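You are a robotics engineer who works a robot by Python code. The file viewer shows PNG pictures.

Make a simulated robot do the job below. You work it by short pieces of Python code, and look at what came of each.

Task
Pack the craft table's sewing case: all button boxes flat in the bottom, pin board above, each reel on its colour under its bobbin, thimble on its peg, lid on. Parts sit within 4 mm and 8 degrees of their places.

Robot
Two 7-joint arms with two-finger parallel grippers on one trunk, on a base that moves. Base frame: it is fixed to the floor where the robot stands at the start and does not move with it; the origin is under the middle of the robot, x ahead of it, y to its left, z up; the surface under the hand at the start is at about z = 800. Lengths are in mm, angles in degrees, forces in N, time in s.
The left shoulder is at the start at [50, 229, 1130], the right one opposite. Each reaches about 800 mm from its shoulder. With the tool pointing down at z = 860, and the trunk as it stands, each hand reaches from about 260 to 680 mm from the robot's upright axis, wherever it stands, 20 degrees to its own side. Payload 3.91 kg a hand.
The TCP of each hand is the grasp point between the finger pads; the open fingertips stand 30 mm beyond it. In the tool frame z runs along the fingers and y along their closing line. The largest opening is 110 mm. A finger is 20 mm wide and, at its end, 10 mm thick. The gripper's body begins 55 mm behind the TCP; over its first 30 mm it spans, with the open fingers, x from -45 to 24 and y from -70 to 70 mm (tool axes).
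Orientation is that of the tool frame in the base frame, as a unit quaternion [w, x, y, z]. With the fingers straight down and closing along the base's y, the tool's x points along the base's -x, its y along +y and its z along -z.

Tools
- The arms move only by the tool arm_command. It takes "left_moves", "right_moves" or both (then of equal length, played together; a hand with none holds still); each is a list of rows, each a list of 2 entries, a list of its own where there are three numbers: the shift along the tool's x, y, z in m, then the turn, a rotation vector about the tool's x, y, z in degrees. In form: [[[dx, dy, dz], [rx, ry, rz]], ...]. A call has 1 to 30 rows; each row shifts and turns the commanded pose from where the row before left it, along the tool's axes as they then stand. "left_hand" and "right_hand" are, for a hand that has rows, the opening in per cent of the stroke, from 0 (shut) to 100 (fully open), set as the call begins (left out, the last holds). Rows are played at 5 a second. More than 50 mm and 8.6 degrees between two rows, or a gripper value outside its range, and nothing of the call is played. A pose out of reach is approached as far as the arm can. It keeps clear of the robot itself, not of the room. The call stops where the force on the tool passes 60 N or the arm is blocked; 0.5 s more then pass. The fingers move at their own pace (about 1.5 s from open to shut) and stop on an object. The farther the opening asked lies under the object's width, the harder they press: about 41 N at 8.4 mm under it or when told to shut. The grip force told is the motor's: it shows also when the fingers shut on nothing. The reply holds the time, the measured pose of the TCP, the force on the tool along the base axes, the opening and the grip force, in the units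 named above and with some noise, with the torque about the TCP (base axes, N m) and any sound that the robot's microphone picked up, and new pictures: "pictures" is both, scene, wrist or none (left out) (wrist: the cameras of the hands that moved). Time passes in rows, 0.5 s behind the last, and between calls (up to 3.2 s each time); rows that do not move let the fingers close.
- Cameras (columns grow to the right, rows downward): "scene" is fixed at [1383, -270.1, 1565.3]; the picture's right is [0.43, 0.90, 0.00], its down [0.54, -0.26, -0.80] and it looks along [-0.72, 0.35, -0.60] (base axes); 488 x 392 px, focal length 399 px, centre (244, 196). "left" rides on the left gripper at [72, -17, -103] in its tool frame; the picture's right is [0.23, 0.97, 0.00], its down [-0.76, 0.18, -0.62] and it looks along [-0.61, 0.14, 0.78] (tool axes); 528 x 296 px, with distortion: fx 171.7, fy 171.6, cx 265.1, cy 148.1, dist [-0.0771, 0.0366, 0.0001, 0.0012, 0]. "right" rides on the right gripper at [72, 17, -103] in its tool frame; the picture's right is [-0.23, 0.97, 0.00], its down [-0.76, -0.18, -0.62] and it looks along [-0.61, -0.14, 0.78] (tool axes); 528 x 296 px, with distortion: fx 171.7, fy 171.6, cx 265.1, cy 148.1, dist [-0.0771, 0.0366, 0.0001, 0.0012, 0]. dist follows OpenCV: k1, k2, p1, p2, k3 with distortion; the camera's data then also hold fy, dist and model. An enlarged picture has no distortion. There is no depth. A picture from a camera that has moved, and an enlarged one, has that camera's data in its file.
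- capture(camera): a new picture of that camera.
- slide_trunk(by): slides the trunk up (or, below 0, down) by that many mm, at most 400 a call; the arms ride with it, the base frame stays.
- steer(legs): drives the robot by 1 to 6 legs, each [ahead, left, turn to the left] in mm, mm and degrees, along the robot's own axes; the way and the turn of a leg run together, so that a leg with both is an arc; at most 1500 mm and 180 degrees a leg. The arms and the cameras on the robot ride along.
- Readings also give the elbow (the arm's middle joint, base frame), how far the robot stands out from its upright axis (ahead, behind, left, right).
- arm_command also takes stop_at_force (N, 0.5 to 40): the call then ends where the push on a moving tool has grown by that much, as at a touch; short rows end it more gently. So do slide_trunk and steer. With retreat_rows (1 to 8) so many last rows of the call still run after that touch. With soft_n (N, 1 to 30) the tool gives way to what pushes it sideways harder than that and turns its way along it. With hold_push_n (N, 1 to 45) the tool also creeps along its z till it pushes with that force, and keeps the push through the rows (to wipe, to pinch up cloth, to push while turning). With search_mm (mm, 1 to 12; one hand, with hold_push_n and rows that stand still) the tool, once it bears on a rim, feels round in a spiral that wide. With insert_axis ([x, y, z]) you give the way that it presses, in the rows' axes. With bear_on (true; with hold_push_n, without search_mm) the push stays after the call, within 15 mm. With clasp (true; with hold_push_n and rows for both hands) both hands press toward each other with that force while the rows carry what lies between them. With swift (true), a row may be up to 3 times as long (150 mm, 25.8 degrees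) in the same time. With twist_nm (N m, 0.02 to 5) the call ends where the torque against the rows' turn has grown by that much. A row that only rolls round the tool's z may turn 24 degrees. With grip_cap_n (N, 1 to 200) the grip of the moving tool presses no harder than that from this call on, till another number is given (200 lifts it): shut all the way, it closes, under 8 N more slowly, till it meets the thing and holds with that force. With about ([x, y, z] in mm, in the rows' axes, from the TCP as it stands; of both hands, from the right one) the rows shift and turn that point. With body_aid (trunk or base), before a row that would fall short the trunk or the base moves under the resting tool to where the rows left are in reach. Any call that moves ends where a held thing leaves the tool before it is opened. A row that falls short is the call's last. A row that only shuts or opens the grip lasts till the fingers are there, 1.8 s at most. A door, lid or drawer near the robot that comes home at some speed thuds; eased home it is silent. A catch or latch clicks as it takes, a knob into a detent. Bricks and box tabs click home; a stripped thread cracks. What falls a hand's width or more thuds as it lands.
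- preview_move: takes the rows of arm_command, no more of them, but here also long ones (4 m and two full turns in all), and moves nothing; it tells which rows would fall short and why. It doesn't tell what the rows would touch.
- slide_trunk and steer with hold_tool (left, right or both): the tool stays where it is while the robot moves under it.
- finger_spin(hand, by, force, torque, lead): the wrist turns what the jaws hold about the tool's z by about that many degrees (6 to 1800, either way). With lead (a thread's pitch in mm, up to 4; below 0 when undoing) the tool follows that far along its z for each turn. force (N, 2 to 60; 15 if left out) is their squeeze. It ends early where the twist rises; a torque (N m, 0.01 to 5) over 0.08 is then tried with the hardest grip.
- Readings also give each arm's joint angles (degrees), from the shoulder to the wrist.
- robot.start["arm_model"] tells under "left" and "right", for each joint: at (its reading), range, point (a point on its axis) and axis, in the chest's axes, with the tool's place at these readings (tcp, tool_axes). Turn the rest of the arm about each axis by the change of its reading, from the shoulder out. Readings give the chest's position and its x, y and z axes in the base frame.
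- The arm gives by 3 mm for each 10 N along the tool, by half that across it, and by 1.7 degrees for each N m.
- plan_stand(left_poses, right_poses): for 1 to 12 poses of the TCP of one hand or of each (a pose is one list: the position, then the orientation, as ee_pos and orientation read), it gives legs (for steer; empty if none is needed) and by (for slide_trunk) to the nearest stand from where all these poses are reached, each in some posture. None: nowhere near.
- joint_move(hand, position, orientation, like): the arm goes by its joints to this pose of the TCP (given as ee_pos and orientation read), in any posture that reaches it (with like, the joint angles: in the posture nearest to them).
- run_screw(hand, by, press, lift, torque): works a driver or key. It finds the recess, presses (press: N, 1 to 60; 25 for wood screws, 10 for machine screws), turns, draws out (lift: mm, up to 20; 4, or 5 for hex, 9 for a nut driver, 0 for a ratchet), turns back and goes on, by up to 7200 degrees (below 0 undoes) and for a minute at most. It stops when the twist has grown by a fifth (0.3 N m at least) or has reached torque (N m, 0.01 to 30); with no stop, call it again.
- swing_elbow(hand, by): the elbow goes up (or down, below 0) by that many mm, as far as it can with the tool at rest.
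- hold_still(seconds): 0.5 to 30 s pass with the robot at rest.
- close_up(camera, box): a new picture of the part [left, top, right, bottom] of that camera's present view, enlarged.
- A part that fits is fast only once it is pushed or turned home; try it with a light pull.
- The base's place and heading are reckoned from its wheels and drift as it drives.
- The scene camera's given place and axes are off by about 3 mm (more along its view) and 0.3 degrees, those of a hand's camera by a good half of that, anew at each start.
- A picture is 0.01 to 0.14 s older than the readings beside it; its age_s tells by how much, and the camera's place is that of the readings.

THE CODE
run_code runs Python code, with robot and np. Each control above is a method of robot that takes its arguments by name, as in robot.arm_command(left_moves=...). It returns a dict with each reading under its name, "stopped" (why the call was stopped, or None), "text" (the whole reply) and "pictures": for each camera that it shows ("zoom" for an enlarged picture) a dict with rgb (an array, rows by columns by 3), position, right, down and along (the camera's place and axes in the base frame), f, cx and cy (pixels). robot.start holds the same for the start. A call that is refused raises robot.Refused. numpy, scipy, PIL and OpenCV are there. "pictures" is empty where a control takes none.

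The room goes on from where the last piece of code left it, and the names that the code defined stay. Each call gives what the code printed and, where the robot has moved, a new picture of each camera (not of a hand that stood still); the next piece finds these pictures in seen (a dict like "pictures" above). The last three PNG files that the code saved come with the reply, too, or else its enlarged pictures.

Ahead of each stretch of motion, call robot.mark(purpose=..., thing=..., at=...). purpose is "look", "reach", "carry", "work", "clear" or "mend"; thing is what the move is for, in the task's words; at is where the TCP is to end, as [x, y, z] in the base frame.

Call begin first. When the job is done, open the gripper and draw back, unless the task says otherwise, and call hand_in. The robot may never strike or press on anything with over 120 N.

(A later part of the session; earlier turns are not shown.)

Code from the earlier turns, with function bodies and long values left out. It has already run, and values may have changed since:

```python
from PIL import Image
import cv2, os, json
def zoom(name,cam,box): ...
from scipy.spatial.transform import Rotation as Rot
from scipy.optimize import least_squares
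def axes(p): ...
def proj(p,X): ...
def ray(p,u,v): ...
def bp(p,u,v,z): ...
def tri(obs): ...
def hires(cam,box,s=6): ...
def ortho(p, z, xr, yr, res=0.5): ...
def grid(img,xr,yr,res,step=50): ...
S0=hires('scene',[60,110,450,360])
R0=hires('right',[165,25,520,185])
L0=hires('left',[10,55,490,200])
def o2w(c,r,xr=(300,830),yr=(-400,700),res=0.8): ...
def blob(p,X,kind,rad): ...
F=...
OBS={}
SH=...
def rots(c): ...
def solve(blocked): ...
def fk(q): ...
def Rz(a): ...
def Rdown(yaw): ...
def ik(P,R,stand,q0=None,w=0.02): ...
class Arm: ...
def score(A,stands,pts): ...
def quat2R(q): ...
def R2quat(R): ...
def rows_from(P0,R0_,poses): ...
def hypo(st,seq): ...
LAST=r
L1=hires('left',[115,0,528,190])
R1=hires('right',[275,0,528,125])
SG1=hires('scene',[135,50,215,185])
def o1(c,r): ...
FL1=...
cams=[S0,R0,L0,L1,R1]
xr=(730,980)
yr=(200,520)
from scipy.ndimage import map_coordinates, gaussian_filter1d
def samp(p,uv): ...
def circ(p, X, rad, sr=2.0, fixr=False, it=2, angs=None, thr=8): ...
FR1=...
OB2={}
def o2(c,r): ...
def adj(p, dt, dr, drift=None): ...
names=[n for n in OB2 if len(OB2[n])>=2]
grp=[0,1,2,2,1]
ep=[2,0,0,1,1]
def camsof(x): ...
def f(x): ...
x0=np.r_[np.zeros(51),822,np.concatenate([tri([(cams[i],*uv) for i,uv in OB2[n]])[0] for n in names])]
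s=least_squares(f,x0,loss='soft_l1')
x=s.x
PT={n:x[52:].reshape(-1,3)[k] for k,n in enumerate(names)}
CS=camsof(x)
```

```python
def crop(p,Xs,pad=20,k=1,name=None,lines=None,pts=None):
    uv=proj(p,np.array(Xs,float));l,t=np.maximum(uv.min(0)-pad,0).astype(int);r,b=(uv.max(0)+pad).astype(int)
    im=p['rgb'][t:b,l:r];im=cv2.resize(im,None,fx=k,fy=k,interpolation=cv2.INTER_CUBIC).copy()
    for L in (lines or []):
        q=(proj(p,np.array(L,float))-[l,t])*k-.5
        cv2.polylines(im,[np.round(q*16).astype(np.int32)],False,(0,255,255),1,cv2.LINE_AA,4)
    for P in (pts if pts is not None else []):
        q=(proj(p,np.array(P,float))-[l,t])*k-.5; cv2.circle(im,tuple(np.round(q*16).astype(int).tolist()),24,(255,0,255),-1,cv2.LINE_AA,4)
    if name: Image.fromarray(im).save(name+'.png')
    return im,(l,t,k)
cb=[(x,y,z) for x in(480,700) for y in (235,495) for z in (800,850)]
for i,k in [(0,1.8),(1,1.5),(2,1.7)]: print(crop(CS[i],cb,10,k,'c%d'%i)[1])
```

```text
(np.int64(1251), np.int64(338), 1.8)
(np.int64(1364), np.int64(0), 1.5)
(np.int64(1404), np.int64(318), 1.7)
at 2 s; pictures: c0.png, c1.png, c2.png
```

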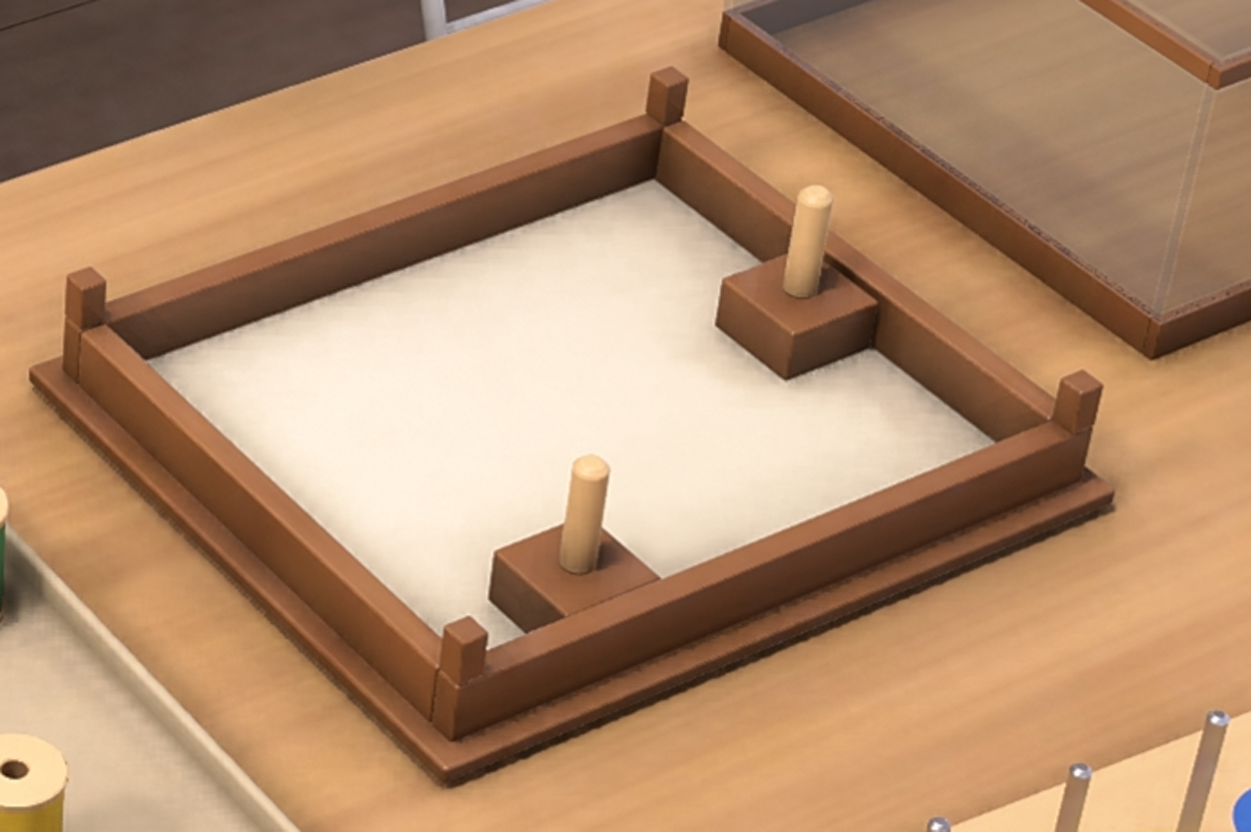

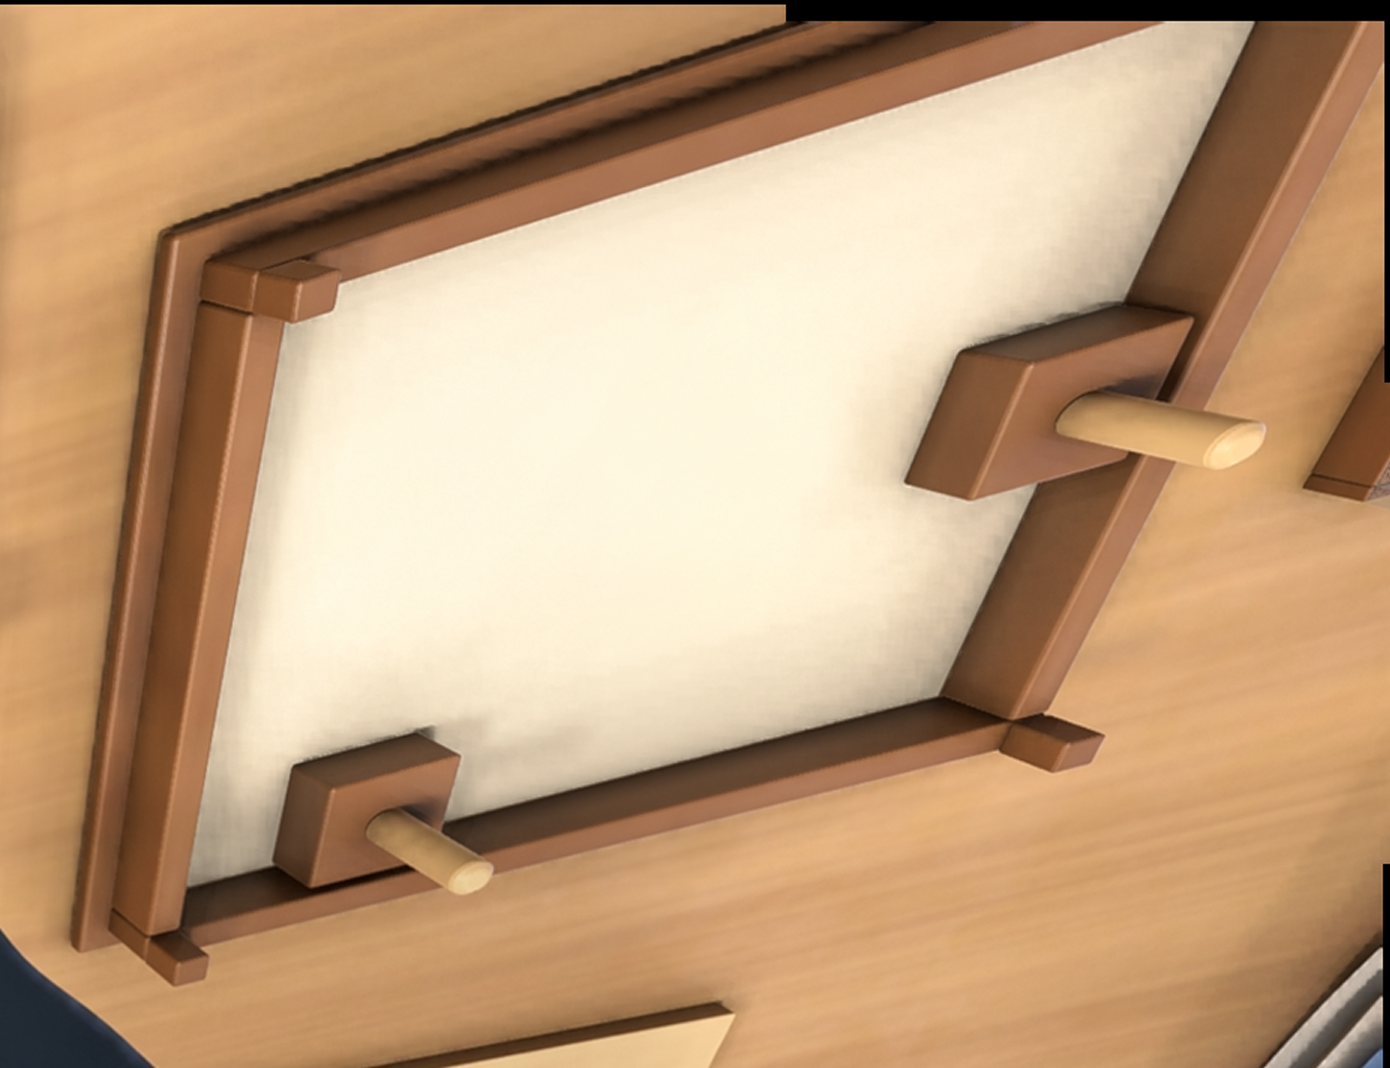

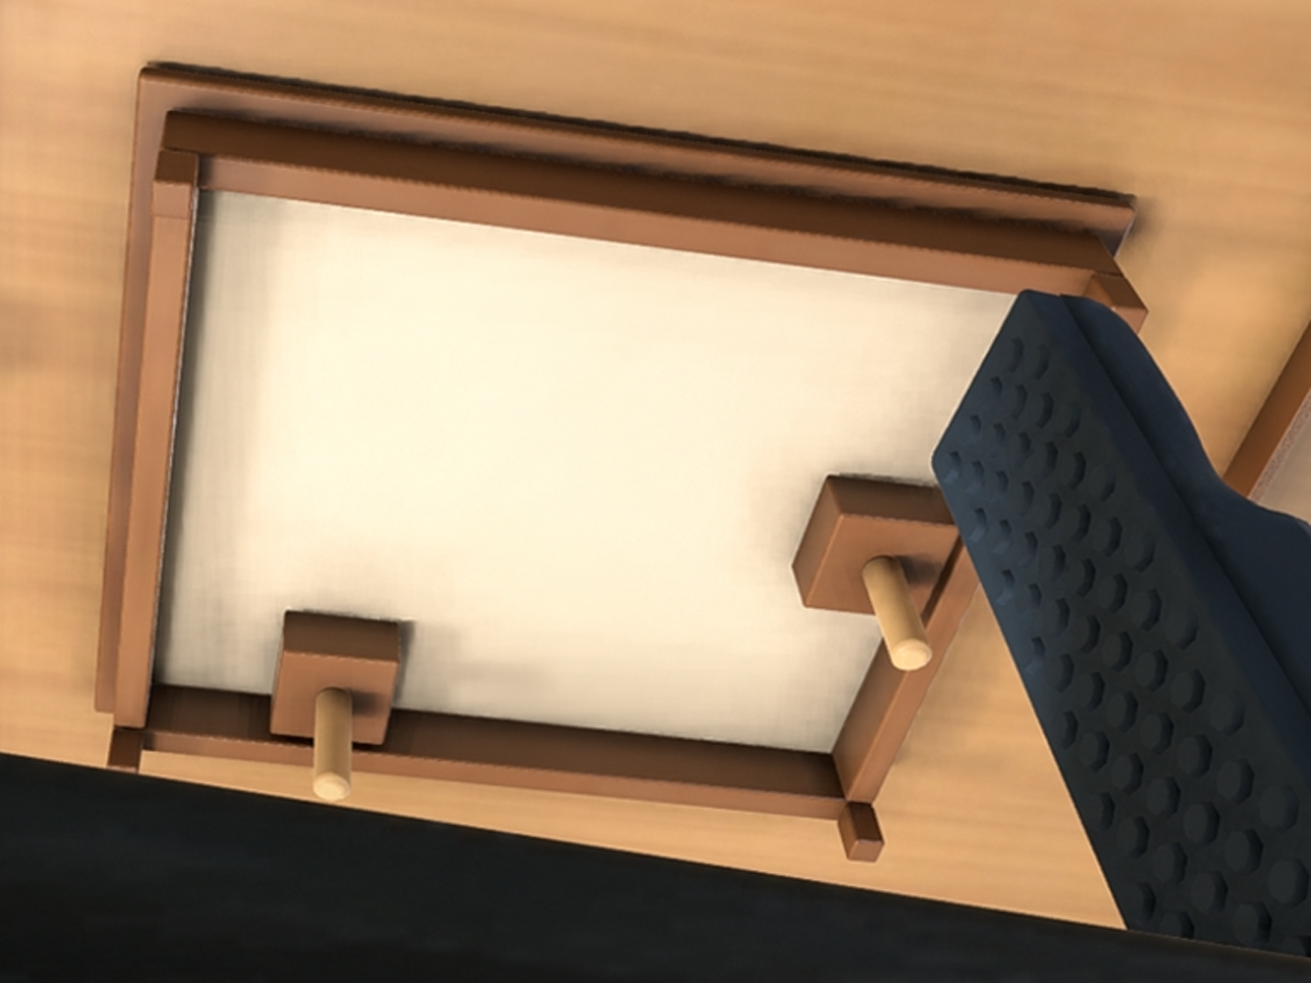

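```python
CR={0:(1251,338,1.8),1:(1364,0,1.5),2:(1404,318,1.7)}
def T(**k):
    ob=[]
    for c,(u,v) in k.items():
        i='SRL'.index(c);l,t,kk=CR[i];ob.append((CS[i],l+u/kk,t+v/kk))
    X,e=tri(ob);return X.round(1),np.round(e,1)
for n,k in dict(floorFR=dict(R=(943,696),L=(832,752)),peg1=dict(S=(591,465),R=(469,875),L=(331,786)),peg2=dict(S=(815,195),R=(1235,446),L=(909,654)),
 b2top=dict(S=(793,334),R=(972,499),L=(804,605)),b2bot=dict(S=(787,378),R=(906,482),L=(793,568)),postFR=dict(S=(1081,381),R=(1079,752),L=(866,850)),postNL=dict(S=(86,277),R=(316,300),L=(172,200)),wallFR=dict(R=(1006,721),L=(846,803)),baseNL=dict(S=(30,370),R=(170,237),L=(143,70))).items(): print(n,*T(**k))
def cub_edges(lo,hi,which='tbv'):
    x0,y0,z0=lo;x1,y1,z1=hi;c=[(x0,y0),(x1,y0),(x1,y1),(x0,y1)];E=[]
    for i in range(4):
        a,b=c[i],c[(i+1)%4]
        if 't' in which:E.append([(*a,z1),(*b,z1)])
        if 'b' in which:E.append([(*a,z0),(*b,z0)])
        if 'v' in which:E.append([(*a,z0),(*a,z1)])
    return E
def hidden(C,P,occ):
    # occ: list of (R,t,lo,hi); is the ray from P to the camera C blocked
    hid=np.zeros(len(P),bool)
    for R,t,lo,hi in occ:
        o=(P-t)@R;d=(C-P)@R;d=np.where(np.abs(d)<1e-9,1e-9,d)
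        t1=(np.array(lo)+.25-o)/d;t2=(np.array(hi)-.25-o)/d
        tn=np.minimum(t1,t2).max(1);tf=np.maximum(t1,t2).min(1)
        hid|=(tn<tf)&(tf>0)&(tn<1)
    return hid
MOUNT={'left':(np.array([72,-17,-103.]),np.array([[0.2293,0.9733,0],[-0.7612,0.1791,-0.6233],[-0.6066,0.1433,0.782]])),
       'right':(np.array([72,17,-103.]),np.array([[-0.228,0.9737,0],[-0.7612,-0.1786,-0.6235],[-0.6072,-0.1416,0.7818]]))}
def tool_of(p,side='left'):
    t,A=MOUNT[side];R=axes(p).T@A;U,_,Vt=np.linalg.svd(R);R=U@Vt;return p['position']-R@t,R
def grip_occ(P,R,gap,m=2.5):
    g=gap/2
    return [(R,P,(-10-m,g-m,-60),(10+m,g+11+m,30+m)),(R,P,(-10-m,-g-11-m,-60),(10+m,-g+m,30+m)),(R,P,(-11-m,g,-60),(11+m,g+16+m,8)),(R,P,(-11-m,-g-16-m,-60),(11+m,-g,8)),(R,P,(-47,-75,-110),(26,75,-53))]
def edgefit(views,model,x0,free,srs=(6,3,1.5,1.2),step=2.5,thr=4,prior=None,verbose=True):
    # views: list of (picture, extra occluders); model(x)->(edges Nx2x3, occluders)
    x=np.array(x0,float);free=np.array(free)
    for sr in srs:
        E,occ=model(x);E=np.array(E,float);L=np.linalg.norm(E[:,1]-E[:,0],axis=1)
        idx=np.concatenate([np.full(max(1,int((l-3)/step)),i) for i,l in enumerate(L)])
        tt=np.concatenate([(1.5+(np.arange(max(1,int((l-3)/step)))+.5)/max(1,int((l-3)/step))*(l-3))/l for l in L])
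        P=E[idx,0]+(E[idx,1]-E[idx,0])*tt[:,None];D=(E[idx,1]-E[idx,0])/L[idx,None];data=[]
        for p,oc in views:
            dep=(P-p['position'])@np.array(p['along']);vis=~hidden(p['position'],P,list(occ)+list(oc))&(dep>20)
            k=np.where(vis)[0];uv=proj(p,P[k]);tg=proj(p,P[k]+D[k])-uv;mmpx=dep[k]/p['f'];ln=np.linalg.norm(tg,axis=1);tg/=ln[:,None];nr=np.stack([-tg[:,1],tg[:,0]],1)
            s=np.linspace(-1,1,61);off=(sr/mmpx)[:,None]*s[None]
            v=np.mean([samp(p,uv[:,None]+nr[:,None]*off[...,None]+tg[:,None]*a) for a in(-2,-1,0,1,2)],0)
            stp=off[:,1]-off[:,0]
            g=np.linalg.norm(gaussian_filter1d(v,1.5,axis=1,order=1,mode='nearest'),axis=2)/stp[:,None]
            gw=g*np.exp(-s**2*1.0)[None];j=gw.argmax(1);j2=np.clip(j,1,59);a=np.arange(len(k))
            for _ in range(4): j2=np.clip(j2+(g[a,j2+1]>g[a,j2]).astype(int)-(g[a,j2-1]>g[a,j2]).astype(int),1,59)
            den=g[a,j2-1]-2*g[a,j2]+g[a,j2+1];sub=np.clip(.5*(g[a,j2-1]-g[a,j2+1])/np.where(np.abs(den)<1e-6,-1e-6,den),-1,1)
            ok=(j2>2)&(j2<58)&(g[a,j2]>thr)&(v.sum(2).min(1)>0)&(ln*mmpx>0.25)
            o=off[a,j2]+sub*stp
            data.append((p,k[ok],(uv+nr*o[:,None])[ok],nr[ok],mmpx[ok],np.minimum(1,g[a,j2][ok]/25)**.5))
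        def f(y,raw=False):
            xx=x.copy();xx[free]=y;E=np.array(model(xx)[0],float);P=E[idx,0]+(E[idx,1]-E[idx,0])*tt[:,None]
            rs=[((proj(p,P[k])-q)*n).sum(1)*m*(1 if raw else w) for p,k,q,n,m,w in data]
            if raw: return rs
            return np.concatenate(rs+([prior(xx)] if prior else []))
        s_=least_squares(f,x[free],loss='cauchy',f_scale=max(0.15,sr/10),x_scale=1.0,diff_step=None);x[free]=s_.x
    rs=f(x[free],True)
    if verbose: print('  n',[len(r) for r in rs],'med|r|',[round(float(np.median(np.abs(r))),2) if len(r) else None for r in rs])
    return x,[(d[2],r) for d,r in zip(data,rs)]
def place(E,cubs,R,t):
    return np.array(E,float)@R.T+t,[(R,np.array(t,float),lo,hi) for lo,hi in cubs]
CN=['x','y','yaw','a','b','zf','zw','w','zp','pitch','hb','zb','ledge','zl']
def case_local(x):
    _,_,_,a,b,zf,zw,w,zp,pt,hb,zb,lg,zl=x
    cubs=[((-a-w,-b-w,zl),(-a,b+w,zw)),((a,-b-w,zl),(a+w,b+w,zw)),((-a-1,-b-w,zl),(a+1,-b,zw)),((-a-1,b,zl),(a+1,b+w,zw)),((-a-w-lg,-b-w-lg,790),(a+w+lg,b+w+lg,zl))]
    E=cub_edges((-a,-b,zf),(a,b,zw),'tb')+cub_edges((-a-w,-b-w,zl),(a+w,b+w,zw),'t')+cub_edges((-a-w-lg,-b-w-lg,800),(a+w+lg,b+w+lg,zl),'t')
    for sx in(-1,1):
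        for sy in(-1,1):
            c=np.array([sx*(a+w/2),sy*(b+w/2)]);lo=(*(c-w/2),zw);hi=(*(c+w/2),zp);E+=cub_edges(lo,hi,'tv');cubs.append(((*(c-w/2),zw-1),hi))
    for i,j in[(4,1),(2,5)]:
        c=np.array([(i-2)*pt,(j-2.5)*pt]);lo=(*(c-hb),zf);hi=(*(c+hb),zb);E+=cub_edges(lo,hi);cubs.append((lo,hi));cubs.append(((*(c-5.5),zb-1),(*(c+5.5),866)))
    return E,cubs
def case_model(x):
    E,c=case_local(x);return place(E,c,Rz(x[2]),np.array([x[0],x[1],0]))
VW=[(CS[0],[]),(CS[1],grip_occ(*tool_of(CS[1],'right'),110)),(CS[2],grip_occ(*tool_of(CS[2]),110)),(CS[3],grip_occ(*tool_of(CS[3]),110))]
```

```text
floorFR [658.2 469.3 807. ] [0.4 0.4]
peg1 [654.7 314.1 857.2] [0.6 0.6 0.2]
peg2 [574.7 443.4 857.6] [0.3 0.1 0.4]
b2top [591.9 429.6 823.5] [0.1 0.2 0.2]
b2bot [592.2 429.8 807.2] [0.4 0.5 0.2]
postFR [662.4 474.2 840.5] [0.2 0.1 0.1]
postNL [502.5 243.7 841. ] [0.2 0.5 0.4]
wallFR [659.4 470.  825.1] [0.6 0.6]
baseNL [492.  232.1 803.7] [0.3 0.5 0.4]
at 2 s; pictures: none, as the robot has not moved
```

```python
xc0=[582.5,359,4.7,86,103,806,825,8,841,34.1,16.3,823.5,8,805]
xc,dd=edgefit(VW,case_model,xc0,range(14),srs=(2.5,1.5,1.2,1.0))
print(dict(zip(CN,xc.round(2))))
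for i,k in [(0,1.8),(1,1.5)]: crop(CS[i],cb,10,k,'c%d'%i,lines=case_model(xc)[0])
PITCH=34.12
BTN={'green':{'g1':(0,0),'g2':(1,0),'g3':(2,1),'g4':(2,2)},'black':{'k1':(0,0),'k2':(0,1),'k3':(1,0),'k4':(1,1)},'orange':{'o1':(0,1),'o2':(1,0)},
'yellow':{'y1':(0,0),'y2':(1,0),'y3':(1,1),'y4':(2,1)},'blue':{'b1':(0,0),'b2':(1,1),'b3':(2,0)},'teal':{'t1':(0,0),'t2':(0,2)},'red':{'r1':(0,0),'r2':(1,0),'r3':(1,2),'r4':(0,2)}}
KN={'green':(2,0),'black':(.5,.5),'orange':(1,1),'yellow':(1,.5),'blue':(1,0),'teal':(0,1),'red':(1,1)}
def outline(n,g):
    cells=set(SH[n]);ed={}
    for i,j in cells:
        for (di,dj),a,b in [((0,-1),(-.5,-.5),(.5,-.5)),((1,0),(.5,-.5),(.5,.5)),((0,1),(.5,.5),(-.5,.5)),((-1,0),(-.5,.5),(-.5,-.5))]:
            if (i+di,j+dj) not in cells: ed[(i+a[0],j+a[1])]=(i+b[0],j+b[1])
    p=[min(ed)]
    while ed[p[-1]]!=p[0]: p.append(ed[p[-1]])
    p=np.array(p);d1=p-np.roll(p,1,0);d2=np.roll(p,-1,0)-p;k=np.abs(d1-d2).sum(1)>0
    nin=lambda d:np.stack([-d[:,1],d[:,0]],1)
    return (p[k]-KN[n])*PITCH+g*(nin(d1[k])+nin(d2[k]))
def box_local(n,g=0.8,h=20,which='tbv'):
    # origin: the knob's axis on the box's top face
    o=outline(n,g);E=[]
    for a,b in zip(o,np.roll(o,-1,0)):
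        if 't' in which:E.append([(*a,0),(*b,0)])
        if 'b' in which:E.append([(*a,-h),(*b,-h)])
        if 'v' in which:E.append([(*a,-h),(*a,0)])
    cubs=[];cells=SH[n];hh=PITCH/2-g
    for c in cells:
        for d in[(0,0),(1,0),(0,1)]:
            c2=(c[0]+d[0],c[1]+d[1])
            if c2 in cells:
                cubs.append(((*((np.array(c)-KN[n])*PITCH-hh),-h),(*((np.array(c2)-KN[n])*PITCH+hh),0)))
    cubs.append(((-7,-7,-1),(7,7,16)))
    return E,cubs
BOX={}
for n,bt in BTN.items():
    A=np.array([(np.array(c)-KN[n])*PITCH for c in bt.values()]);B=np.array([PT[k][:2] for k in bt])
    a=A-A.mean(0);b=B-B.mean(0);th=np.degrees(np.arctan2((a[:,0]*b[:,1]-a[:,1]*b[:,0]).sum(),(a*b).sum()));t=B.mean(0)-Rz(th)[:2,:2]@A.mean(0)
    BOX[n]=np.array([*t,821.5,th])
    def m(x): E,c=box_local(n,x[4],x[5]);return place(E,c,Rz(x[3]),x[:3])
    vw=VW+[(CS[4],grip_occ(*tool_of(CS[4],'right'),110))]
    xb,_=edgefit(vw,m,np.r_[BOX[n],0.8,18],[2,4,5],srs=(2,1.2,1.0))
    ks=[]
    for p,oc in vw:
        X=np.r_[t,836]
        if hidden(p['position'],X[None],oc)[0]: continue
        c=circ(p,X,6,3)
        if c and c[3]>.4: ks.append((p,*proj(p,c[0]),c[1]))
    print(n,xb.round(2),'knob',tri([k[:3] for k in ks]) if len(ks)>1 else None,[round(k[3],1) for k in ks])
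    if n=='green': crop(CS[0],np.array(m(xb)[0]).reshape(-1,3),40,3,'c2',lines=m(xb)[0])
```

```text
n [1084, 935, 640, 319] med|r| [0.07, 0.1, 0.12, 0.11]
{'x': np.float64(582.67), 'y': np.float64(359.07), 'yaw': np.float64(5.25), 'a': np.float64(86.1), 'b': np.float64(103.13), 'zf': np.float64(806.15), 'zw': np.float64(825.52), 'w': np.float64(8.53), 'zp': np.float64(840.63), 'pitch': np.float64(34.16), 'hb': np.float64(16.1), 'zb': np.float64(823.64), 'ledge': np.float64(7.24), 'zl': np.float64(805.07)}
Traceback (most recent call last):
  File "code20", line 5, in <module>
    for i,k in [(0,1.8),(1,1.5)]: crop(CS[i],cb,10,k,'c%d'%i,lines=case_model(xc)[0])
                                  ~~~~^^^^^^^^^^^^^^^^^^^^^^^^^^^^^^^^^^^^^^^^^^^^^^^
  File "code18", line 5, in crop
    for L in (lines or []):
              ^^^^^^^^^^^
ValueError: The truth value of an array with more than one element is ambiguous. Use a.any() or a.all()
at 2 s; pictures: none, as the robot has not moved
```

```python
def crop(p,Xs,pad=20,k=1,name=None,lines=None,pts=None):
    uv=proj(p,np.array(Xs,float).reshape(-1,3));l,t=np.maximum(uv.min(0)-pad,0).astype(int);r,b=(uv.max(0)+pad).astype(int)
    im=p['rgb'][t:b,l:r]
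    if k is None: k=min(1100/im.shape[1],800/im.shape[0])
    im=cv2.resize(im,None,fx=k,fy=k,interpolation=cv2.INTER_CUBIC).copy()
    for L in (lines if lines is not None else []):
        q=(proj(p,np.array(L,float))-[l,t])*k-.5
        cv2.polylines(im,[np.round(q*16).astype(np.int32)],False,(0,255,255),1,cv2.LINE_AA,4)
    for P in (pts if pts is not None else []):
        q=(proj(p,np.array(P,float))-[l,t])*k-.5; cv2.circle(im,tuple(np.round(q*16).astype(int).tolist()),24,(255,0,255),-1,cv2.LINE_AA,4)
    if name: Image.fromarray(im).save(name+'.png')
    return im,(l,t,k)
for i,k in [(0,1.8)]: crop(CS[i],cb,10,k,'c%d'%i,lines=case_model(xc)[0])
PITCH=34.12
BTN={'green':{'g1':(0,0),'g2':(1,0),'g3':(2,1),'g4':(2,2)},'black':{'k1':(0,0),'k2':(0,1),'k3':(1,0),'k4':(1,1)},'orange':{'o1':(0,1),'o2':(1,0)},
'yellow':{'y1':(0,0),'y2':(1,0),'y3':(1,1),'y4':(2,1)},'blue':{'b1':(0,0),'b2':(1,1),'b3':(2,0)},'teal':{'t1':(0,0),'t2':(0,2)},'red':{'r1':(0,0),'r2':(1,0),'r3':(1,2),'r4':(0,2)}}
KN={'green':(2,0),'black':(.5,.5),'orange':(1,1),'yellow':(1,.5),'blue':(1,0),'teal':(0,1),'red':(1,1)}
def outline(n,g):
    cells=set(SH[n]);ed={}
    for i,j in cells:
        for (di,dj),a,b in [((0,-1),(-.5,-.5),(.5,-.5)),((1,0),(.5,-.5),(.5,.5)),((0,1),(.5,.5),(-.5,.5)),((-1,0),(-.5,.5),(-.5,-.5))]:
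            if (i+di,j+dj) not in cells: ed[(i+a[0],j+a[1])]=(i+b[0],j+b[1])
    p=[min(ed)]
    while ed[p[-1]]!=p[0]: p.append(ed[p[-1]])
    p=np.array(p);d1=p-np.roll(p,1,0);d2=np.roll(p,-1,0)-p;k=np.abs(d1-d2).sum(1)>0
    nin=lambda d:np.stack([-d[:,1],d[:,0]],1)
    return (p[k]-KN[n])*PITCH+g*(nin(d1[k])+nin(d2[k]))
def box_local(n,g=0.8,h=20,which='tbv'):
    # origin: the knob's axis on the box's top face
    o=outline(n,g);E=[]
    for a,b in zip(o,np.roll(o,-1,0)):
        if 't' in which:E.append([(*a,0),(*b,0)])
        if 'b' in which:E.append([(*a,-h),(*b,-h)])
        if 'v' in which:E.append([(*a,-h),(*a,0)])
    cubs=[];cells=SH[n];hh=PITCH/2-g
    for c in cells:
        for d in[(0,0),(1,0),(0,1)]:
            c2=(c[0]+d[0],c[1]+d[1])
            if c2 in cells:
                cubs.append(((*((np.array(c)-KN[n])*PITCH-hh),-h),(*((np.array(c2)-KN[n])*PITCH+hh),0)))
    cubs.append(((-7,-7,-1),(7,7,16)))
    return E,cubs
BOX={}
for n,bt in BTN.items():
    A=np.array([(np.array(c)-KN[n])*PITCH for c in bt.values()]);B=np.array([PT[k][:2] for k in bt])
    a=A-A.mean(0);b=B-B.mean(0);th=np.degrees(np.arctan2((a[:,0]*b[:,1]-a[:,1]*b[:,0]).sum(),(a*b).sum()));t=B.mean(0)-Rz(th)[:2,:2]@A.mean(0)
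    BOX[n]=np.array([*t,821.5,th])
    def m(x): E,c=box_local(n,x[4],x[5]);return place(E,c,Rz(x[3]),x[:3])
    vw=VW+[(CS[4],grip_occ(*tool_of(CS[4],'right'),110))]
    xb,_=edgefit(vw,m,np.r_[BOX[n],0.8,18],[2,4,5],srs=(2,1.2,1.0))
    ks=[]
    for p,oc in vw:
        X=np.r_[t,836]
        if hidden(p['position'],X[None],oc)[0]: continue
        c=circ(p,X,6,3)
        if c and c[3]>.4: ks.append((p,*proj(p,c[0]),c[1]))
    print(n,xb.round(2),'knob',tri([k[:3] for k in ks]) if len(ks)>1 else None,[round(k[3],1) for k in ks])
    if n=='green': crop(CS[0],m(xb)[0],40,3,'c2',lines=m(xb)[0]); crop(CS[3],m(xb)[0],40,1.6,'c3',lines=m(xb)[0])
```

```text
n [245, 235, 229, 204, 19] med|r| [0.05, 0.16, 0.1, 0.09, 0.07]
green [565.54 -79.76 820.52   4.21   0.75  16.63] knob (array([565.56, -79.82, 835.19]), [np.float64(0.027960627654465567), np.float64(0.022199484124610203), np.float64(0.04299313378502913), np.float64(0.02779209121401685)]) [np.float64(6.7), np.float64(6.5), np.float64(6.5), np.float64(6.4)]
  n [165, 165, 77, 73, 0] med|r| [0.06, 0.1, 0.08, 0.11, None]
black [517.75  64.71 820.52  -4.81   0.86  16.8 ] knob (array([517.73,  64.71, 835.24]), [np.float64(0.008455006082865238), np.float64(0.03849200138205158), np.float64(0.04529523749438218)]) [np.float64(6.7), np.float64(6.5), np.float64(6.6)]
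  n [158, 161, 146, 96, 167] med|r| [0.08, 0.09, 0.18, 0.05, 0.06]
orange [ 580.1  -189.8   820.45   15.88    0.74   16.55] knob (array([ 580.11, -189.89,  835.33]), [np.float64(0.11653544017706349), np.float64(0.08126359517100842), np.float64(0.1612044777788468), np.float64(0.05081955629286624)]) [np.float64(6.6), np.float64(6.4), np.float64(6.3), np.float64(6.4)]
  n [199, 189, 0, 202, 0] med|r| [0.11, 0.08, None, 0.08, None]
yellow [649.28  50.6  820.24  -9.16   0.81  16.69] knob (array([649.11,  50.51, 834.95]), [np.float64(0.14415845253669096), np.float64(0.056112956937141474), np.float64(0.08812833998151595)]) [np.float64(6.6), np.float64(6.1), np.float64(6.2)]
  n [199, 203, 46, 206, 201] med|r| [0.08, 0.09, 0.17, 0.13, 0.06]
blue [690.48 -88.84 820.47  16.36   0.81  16.68] knob (array([690.48, -88.87, 835.17]), [np.float64(0.028346279903590725), np.float64(0.01286221154986171), np.float64(0.05663417410438033), np.float64(0.05179211790667046)]) [np.float64(6.6), np.float64(6.5), np.float64(6.5), np.float64(6.6)]
  n [151, 131, 0, 145, 52] med|r| [0.07, 0.11, None, 0.05, 0.16]
teal [735.06  79.63 820.36   6.31   0.75  16.57] knob (array([735.1 ,  79.63, 835.06]), [np.float64(0.03554468479164389), np.float64(0.05924837001364612), np.float64(0.04403377226775604)]) [np.float64(6.6), np.float64(6.5), np.float64(6.6)]
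  n [233, 214, 16, 198, 183] med|r| [0.08, 0.13, 0.13, 0.17, 0.07]
red [ 757.77 -211.47  820.59  -34.58    0.87   16.89] knob (array([ 757.76, -211.47,  835.1 ]), [np.float64(0.03070942396666106), np.float64(0.03029885053133032), np.float64(0.05157155839276151)]) [np.float64(6.5), np.float64(6.5), np.float64(6.6)]
at 2 s; pictures: c0.png, c2.png, c3.png
```

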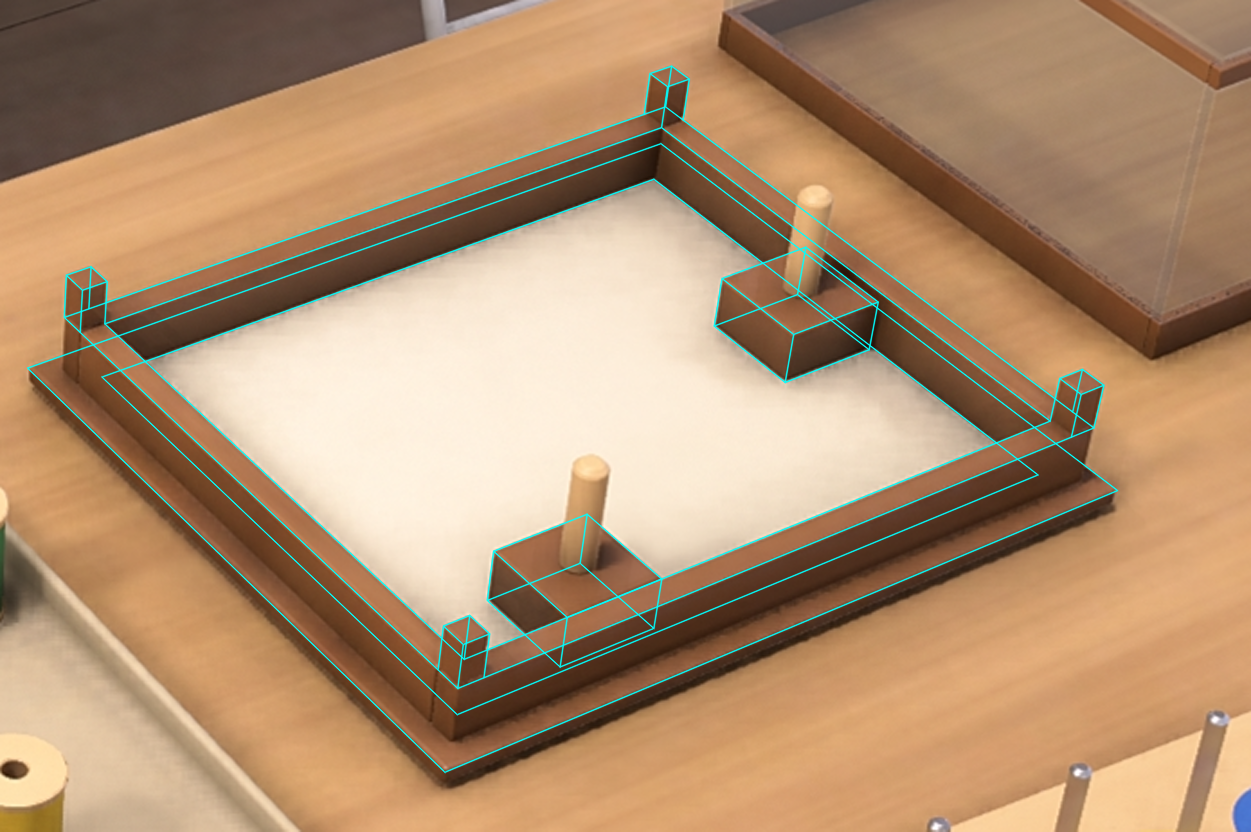

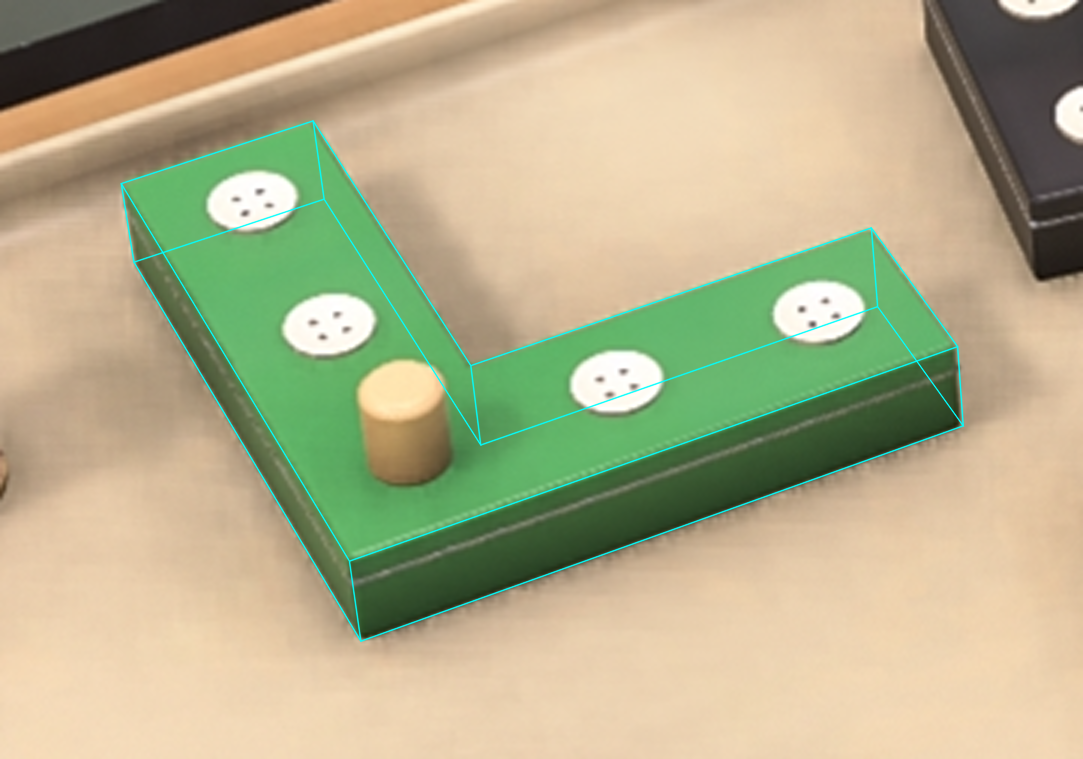

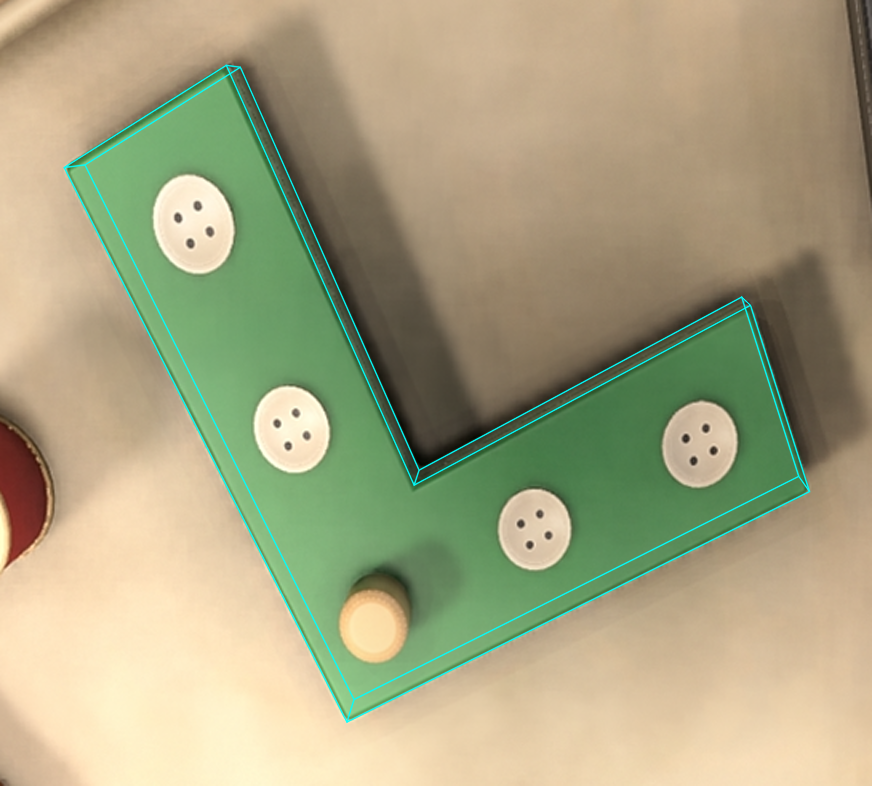

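```python
def Rpose(yaw,tilt=0): return Rdown(yaw)@Rot.from_euler('y',tilt,degrees=True).as_matrix()
def plan(W,blend=35,vmax=46,wmax=8.0,acc=0.3,vend=0.25):
    # W: waypoints [x,y,z,yaw,tilt]; corners are rounded; returns sampled poses, one per row
    W=[np.r_[np.array(w,float),np.zeros(5-len(w))] for w in W];pts=[W[0]]
    bl=blend if hasattr(blend,'__len__') else [blend]*(len(W)-2)
    for i in range(1,len(W)-1):
        a,b,c=W[i-1],W[i],W[i+1];l1=np.linalg.norm((b-a)[:3]);l2=np.linalg.norm((c-b)[:3])
        r=bl[i-1];r1,r2=(r if hasattr(r,'__len__') else (r,r))
        p0=b+(a-b)*min(r1/max(l1,1e-6),1 if i==1 else .5);p1=b+(c-b)*min(r2/max(l2,1e-6),1 if i==len(W)-2 else .5)
        st=pts[-1]
        pts+=[st+(p0-st)*t for t in np.linspace(0,1,60)[1:]]
        pts+=[(1-t)**2*p0+2*t*(1-t)*b+t*t*p1 for t in np.linspace(0,1,60)[1:]]
    st=pts[-1];pts+=[st+(W[-1]-st)*t for t in np.linspace(0,1,60)[1:]]
    pts=np.array(pts);d=np.diff(pts,axis=0)
    ds=np.maximum(np.linalg.norm(d[:,:3],axis=1)/vmax,np.linalg.norm(d[:,3:],axis=1)/wmax)+1e-9;s=np.r_[0,np.cumsum(ds)]
    sg=np.linspace(0,s[-1],800);v=np.minimum(1,np.minimum(np.sqrt(vend**2*.3+2*acc*sg),np.sqrt(vend**2*.3+2*acc*.7*(s[-1]-sg))))
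    t=np.r_[0,np.cumsum(np.diff(sg)/(.5*(v[1:]+v[:-1])))];n=max(1,int(np.ceil(t[-1])))
    sk=np.interp(np.arange(1,n+1)/n*t[-1],t,sg)
    return np.stack([np.interp(sk,s,pts[:,k]) for k in range(5)],1)
def yaw_of(R,near):
    y=np.degrees(np.arctan2(-R[0,1],R[1,1]));return near+(y-near+180)%360-180
def show(r,side='left'):
    print('t',r['t'],'stopped',r['stopped'],'pos',r[side+'_ee_pos'],'yaw %.2f'%yaw_of(quat2R(r[side+'_orientation']),CMD[3]),'F',r[side+'_wrist_force'],'gap',r[side+'_finger_gap'],'grip',r[side+'_finger_force'],'q',np.round(r[side+'_joint angles']),'chest z',r['chest position'][2])
    for l in r['text'].split('\n'):
        if not l.startswith(('t:','left_','right_','trunk travel','robot x','stands out','chest ')): print('   >>',l)
def mkrows(poses,start): return rows_from(start[:3],Rpose(*start[3:]),[(p[:3],Rpose(*p[3:])) for p in poses])
def go(W,hand=None,blend=35,first=0,last=0,dry=False,extra={},**kw):
    global CMD,LAST
    poses=plan([CMD]+list(W),blend,**kw);rows=[[[0,0,0],[0,0,0]]]*first+mkrows(poses,CMD)+[[[0,0,0],[0,0,0]]]*last
    assert len(rows)<=30,len(rows)
    pv=robot.preview_move(left_moves=rows,**{k:v for k,v in extra.items() if k=='right_moves'})['text']
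    if dry or not pv.startswith('every row'):
        print(len(rows),'rows;',pv)
        if dry: return poses
        raise RuntimeError('not in reach')
    a=dict(left_moves=rows,**extra)
    if hand is not None: a['left_hand']=hand
    r=robot.arm_command(**a);CMD=poses[-1].copy();LAST=r;print(len(rows),'rows');show(r);return r
MD=x[12:18].copy(); SC={k:v for k,v in CS[0].items() if k in('position','right','down','along')}
Pt,Rt=tool_of(L1);print(Pt,yaw_of(Rt,0),Rt[:,2]*57.3)
CMD=np.r_[Pt,yaw_of(Rt,0),0]
W=[[565.5,-79.8,940,50],[565.5,-79.8,876,50]]
poses=go(W,dry=True);n=len(poses)
rs=np.array([453.8,-340.4,1132.6,-33.6,0]);re=np.array([277,-507,1132.6,-33.6,0])
rp=[rs+(re-rs)*(3*t*t-2*t**3) for t in np.arange(1,n+1)/n]
robot.mark(purpose='reach',thing='green button box',at=[565.5,-79.8,854])
r=go(W,hand=29,extra=dict(right_moves=mkrows(rp,rs)))
def scene(box,s=6):
    p=hires('scene',box,s);p.update(SC);return p
def sbox(X,pad=6):
    c=dict(SC,f=399.,cx=244.,cy=196.);uv=proj(c,np.array(X,float).reshape(-1,3));return [*(uv.min(0)-pad),*(uv.max(0)+pad)]
L2=hires('left',[40,0,500,190],4);Image.fromarray(L2['rgb']).save('l2.png')
S2=scene(sbox([[565,-80,820],[565,-80,900]],30));Image.fromarray(S2['rgb']).save('s2.png')
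```

```text
[ 574.44  -48.64 1073.42] -33.606587503471076 [ -0.02  -0.08 -57.3 ]
15 rows; every row is in reach
15 rows
t 5.8 stopped None pos [565.1, -79.9, 876.7] yaw 49.90 F [-0.1, 0.0, 1.4] gap 31.7 grip 0.1 q [ 78.  56. -88. 115. -99.  86. -37.] chest z 1131.3
   >> left joints allow a turn about the tool's z of: [130.0, -210.0]
   >> right joints allow a turn about the tool's z of: [310.0, -40.0]
at 6 s; pictures: scene, right, left, s2.png
```

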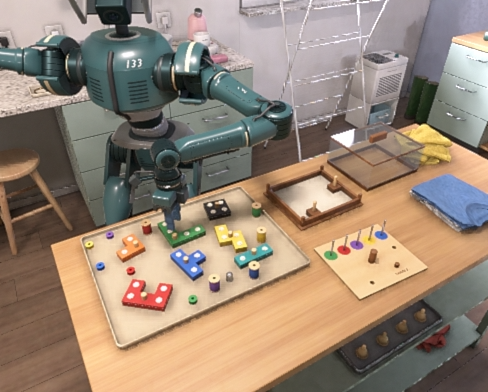

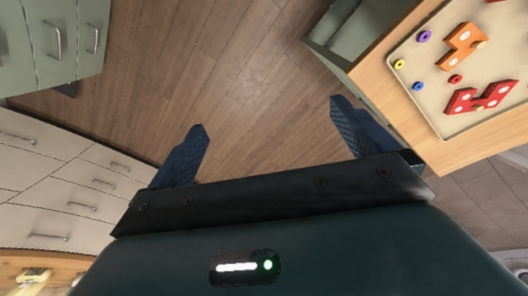

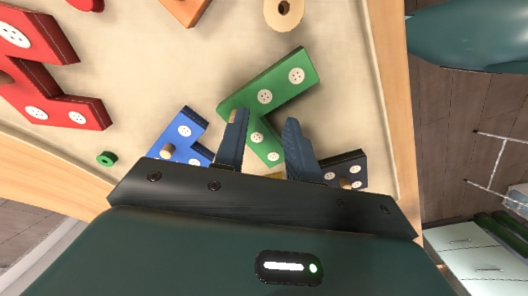

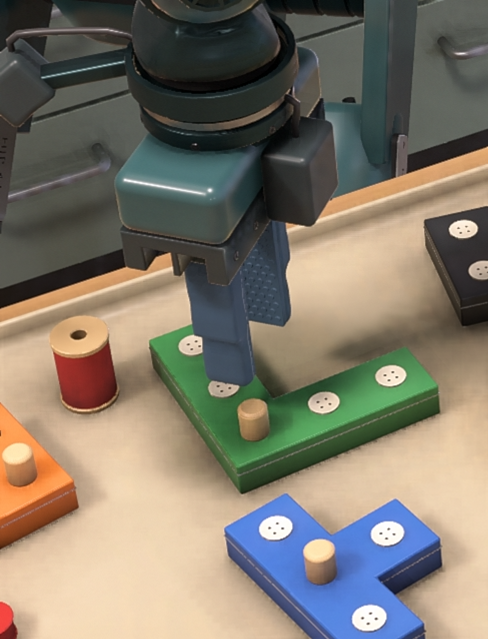

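```python
print(r['text'])
print({k:v for k,v in L2.items() if k!='rgb'},L2['rgb'].shape)
print(tool_of(L2))
p=adj(L2,MD[:3],MD[3:])
im=p['rgb'].copy()
for n,X in PT.items():
    if (X-p['position'])@p['along']>20:
        u=proj(p,X)
        if 0<u[0]<im.shape[1] and 0<u[1]<im.shape[0]: cv2.circle(im,(int(u[0]),int(u[1])),4,(255,0,255),-1);cv2.putText(im,n,(int(u[0])+5,int(u[1])),0,0.6,(255,0,255),2)
Image.fromarray(im).save('l2.png')
```

```text
t: 5.8
left_ee_pos: [565.1, -79.9, 876.7]
left_orientation: [0.0, -0.422, 0.907, 0.0]
left_wrist_force: [-0.1, 0.0, 1.4]
left_wrist_torque: [-0.03, -0.02, 0.01]
left_finger_gap: 31.7
left_finger_force: 0.1
left_joint angles: [78.3, 56.0, -88.3, 115.3, -99.3, 85.6, -36.7]
left_elbow: [562.7, 220.4, 1094.3]
right_ee_pos: [276.7, -508.0, 1133.3]
right_orientation: [0.0, 0.289, 0.957, 0.0]
right_wrist_force: [0.4, 0.7, -0.3]
right_wrist_torque: [-0.01, -0.05, -0.01]
right_finger_gap: 110.1
right_finger_force: 0.1
right_joint angles: [118.9, 60.0, -90.3, 105.1, -68.7, 109.6, -131.2]
right_elbow: [1.0, -560.2, 1216.7]
left joints allow a turn about the tool's z of: [130.0, -210.0]
right joints allow a turn about the tool's z of: [310.0, -40.0]
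trunk travel left (down, up): [-350.0, 153.0]
robot x, y, heading: [104.9, -43.4, -33.5]
stands out: [463.0, 295.0, 536.0, 550.0]
chest position: [104.6, -44.6, 1131.3]
chest axes: [[0.8326, -0.5538, 0.0], [0.5538, 0.8326, 0.0001], [0.0, 0.0, 1.0]]
{'position': array([ 533.7, -145.3,  979.1]), 'right': array([-0.89,  0.45, -0.  ]), 'down': array([0.35, 0.7 , 0.62]), 'along': array([ 0.28,  0.56, -0.78]), 'f': 686.8, 'cx': 1011.3977463894619, 'cy': 618.5272784019975} (850, 2053, 3)
(array([567.03, -79.33, 876.05]), array([[-0.64, -0.77, -0.  ],
       [-0.77,  0.64, -0.  ],
       [ 0.  , -0.  , -1.  ]]))
at 6 s; pictures: none, as the robot has not moved
```

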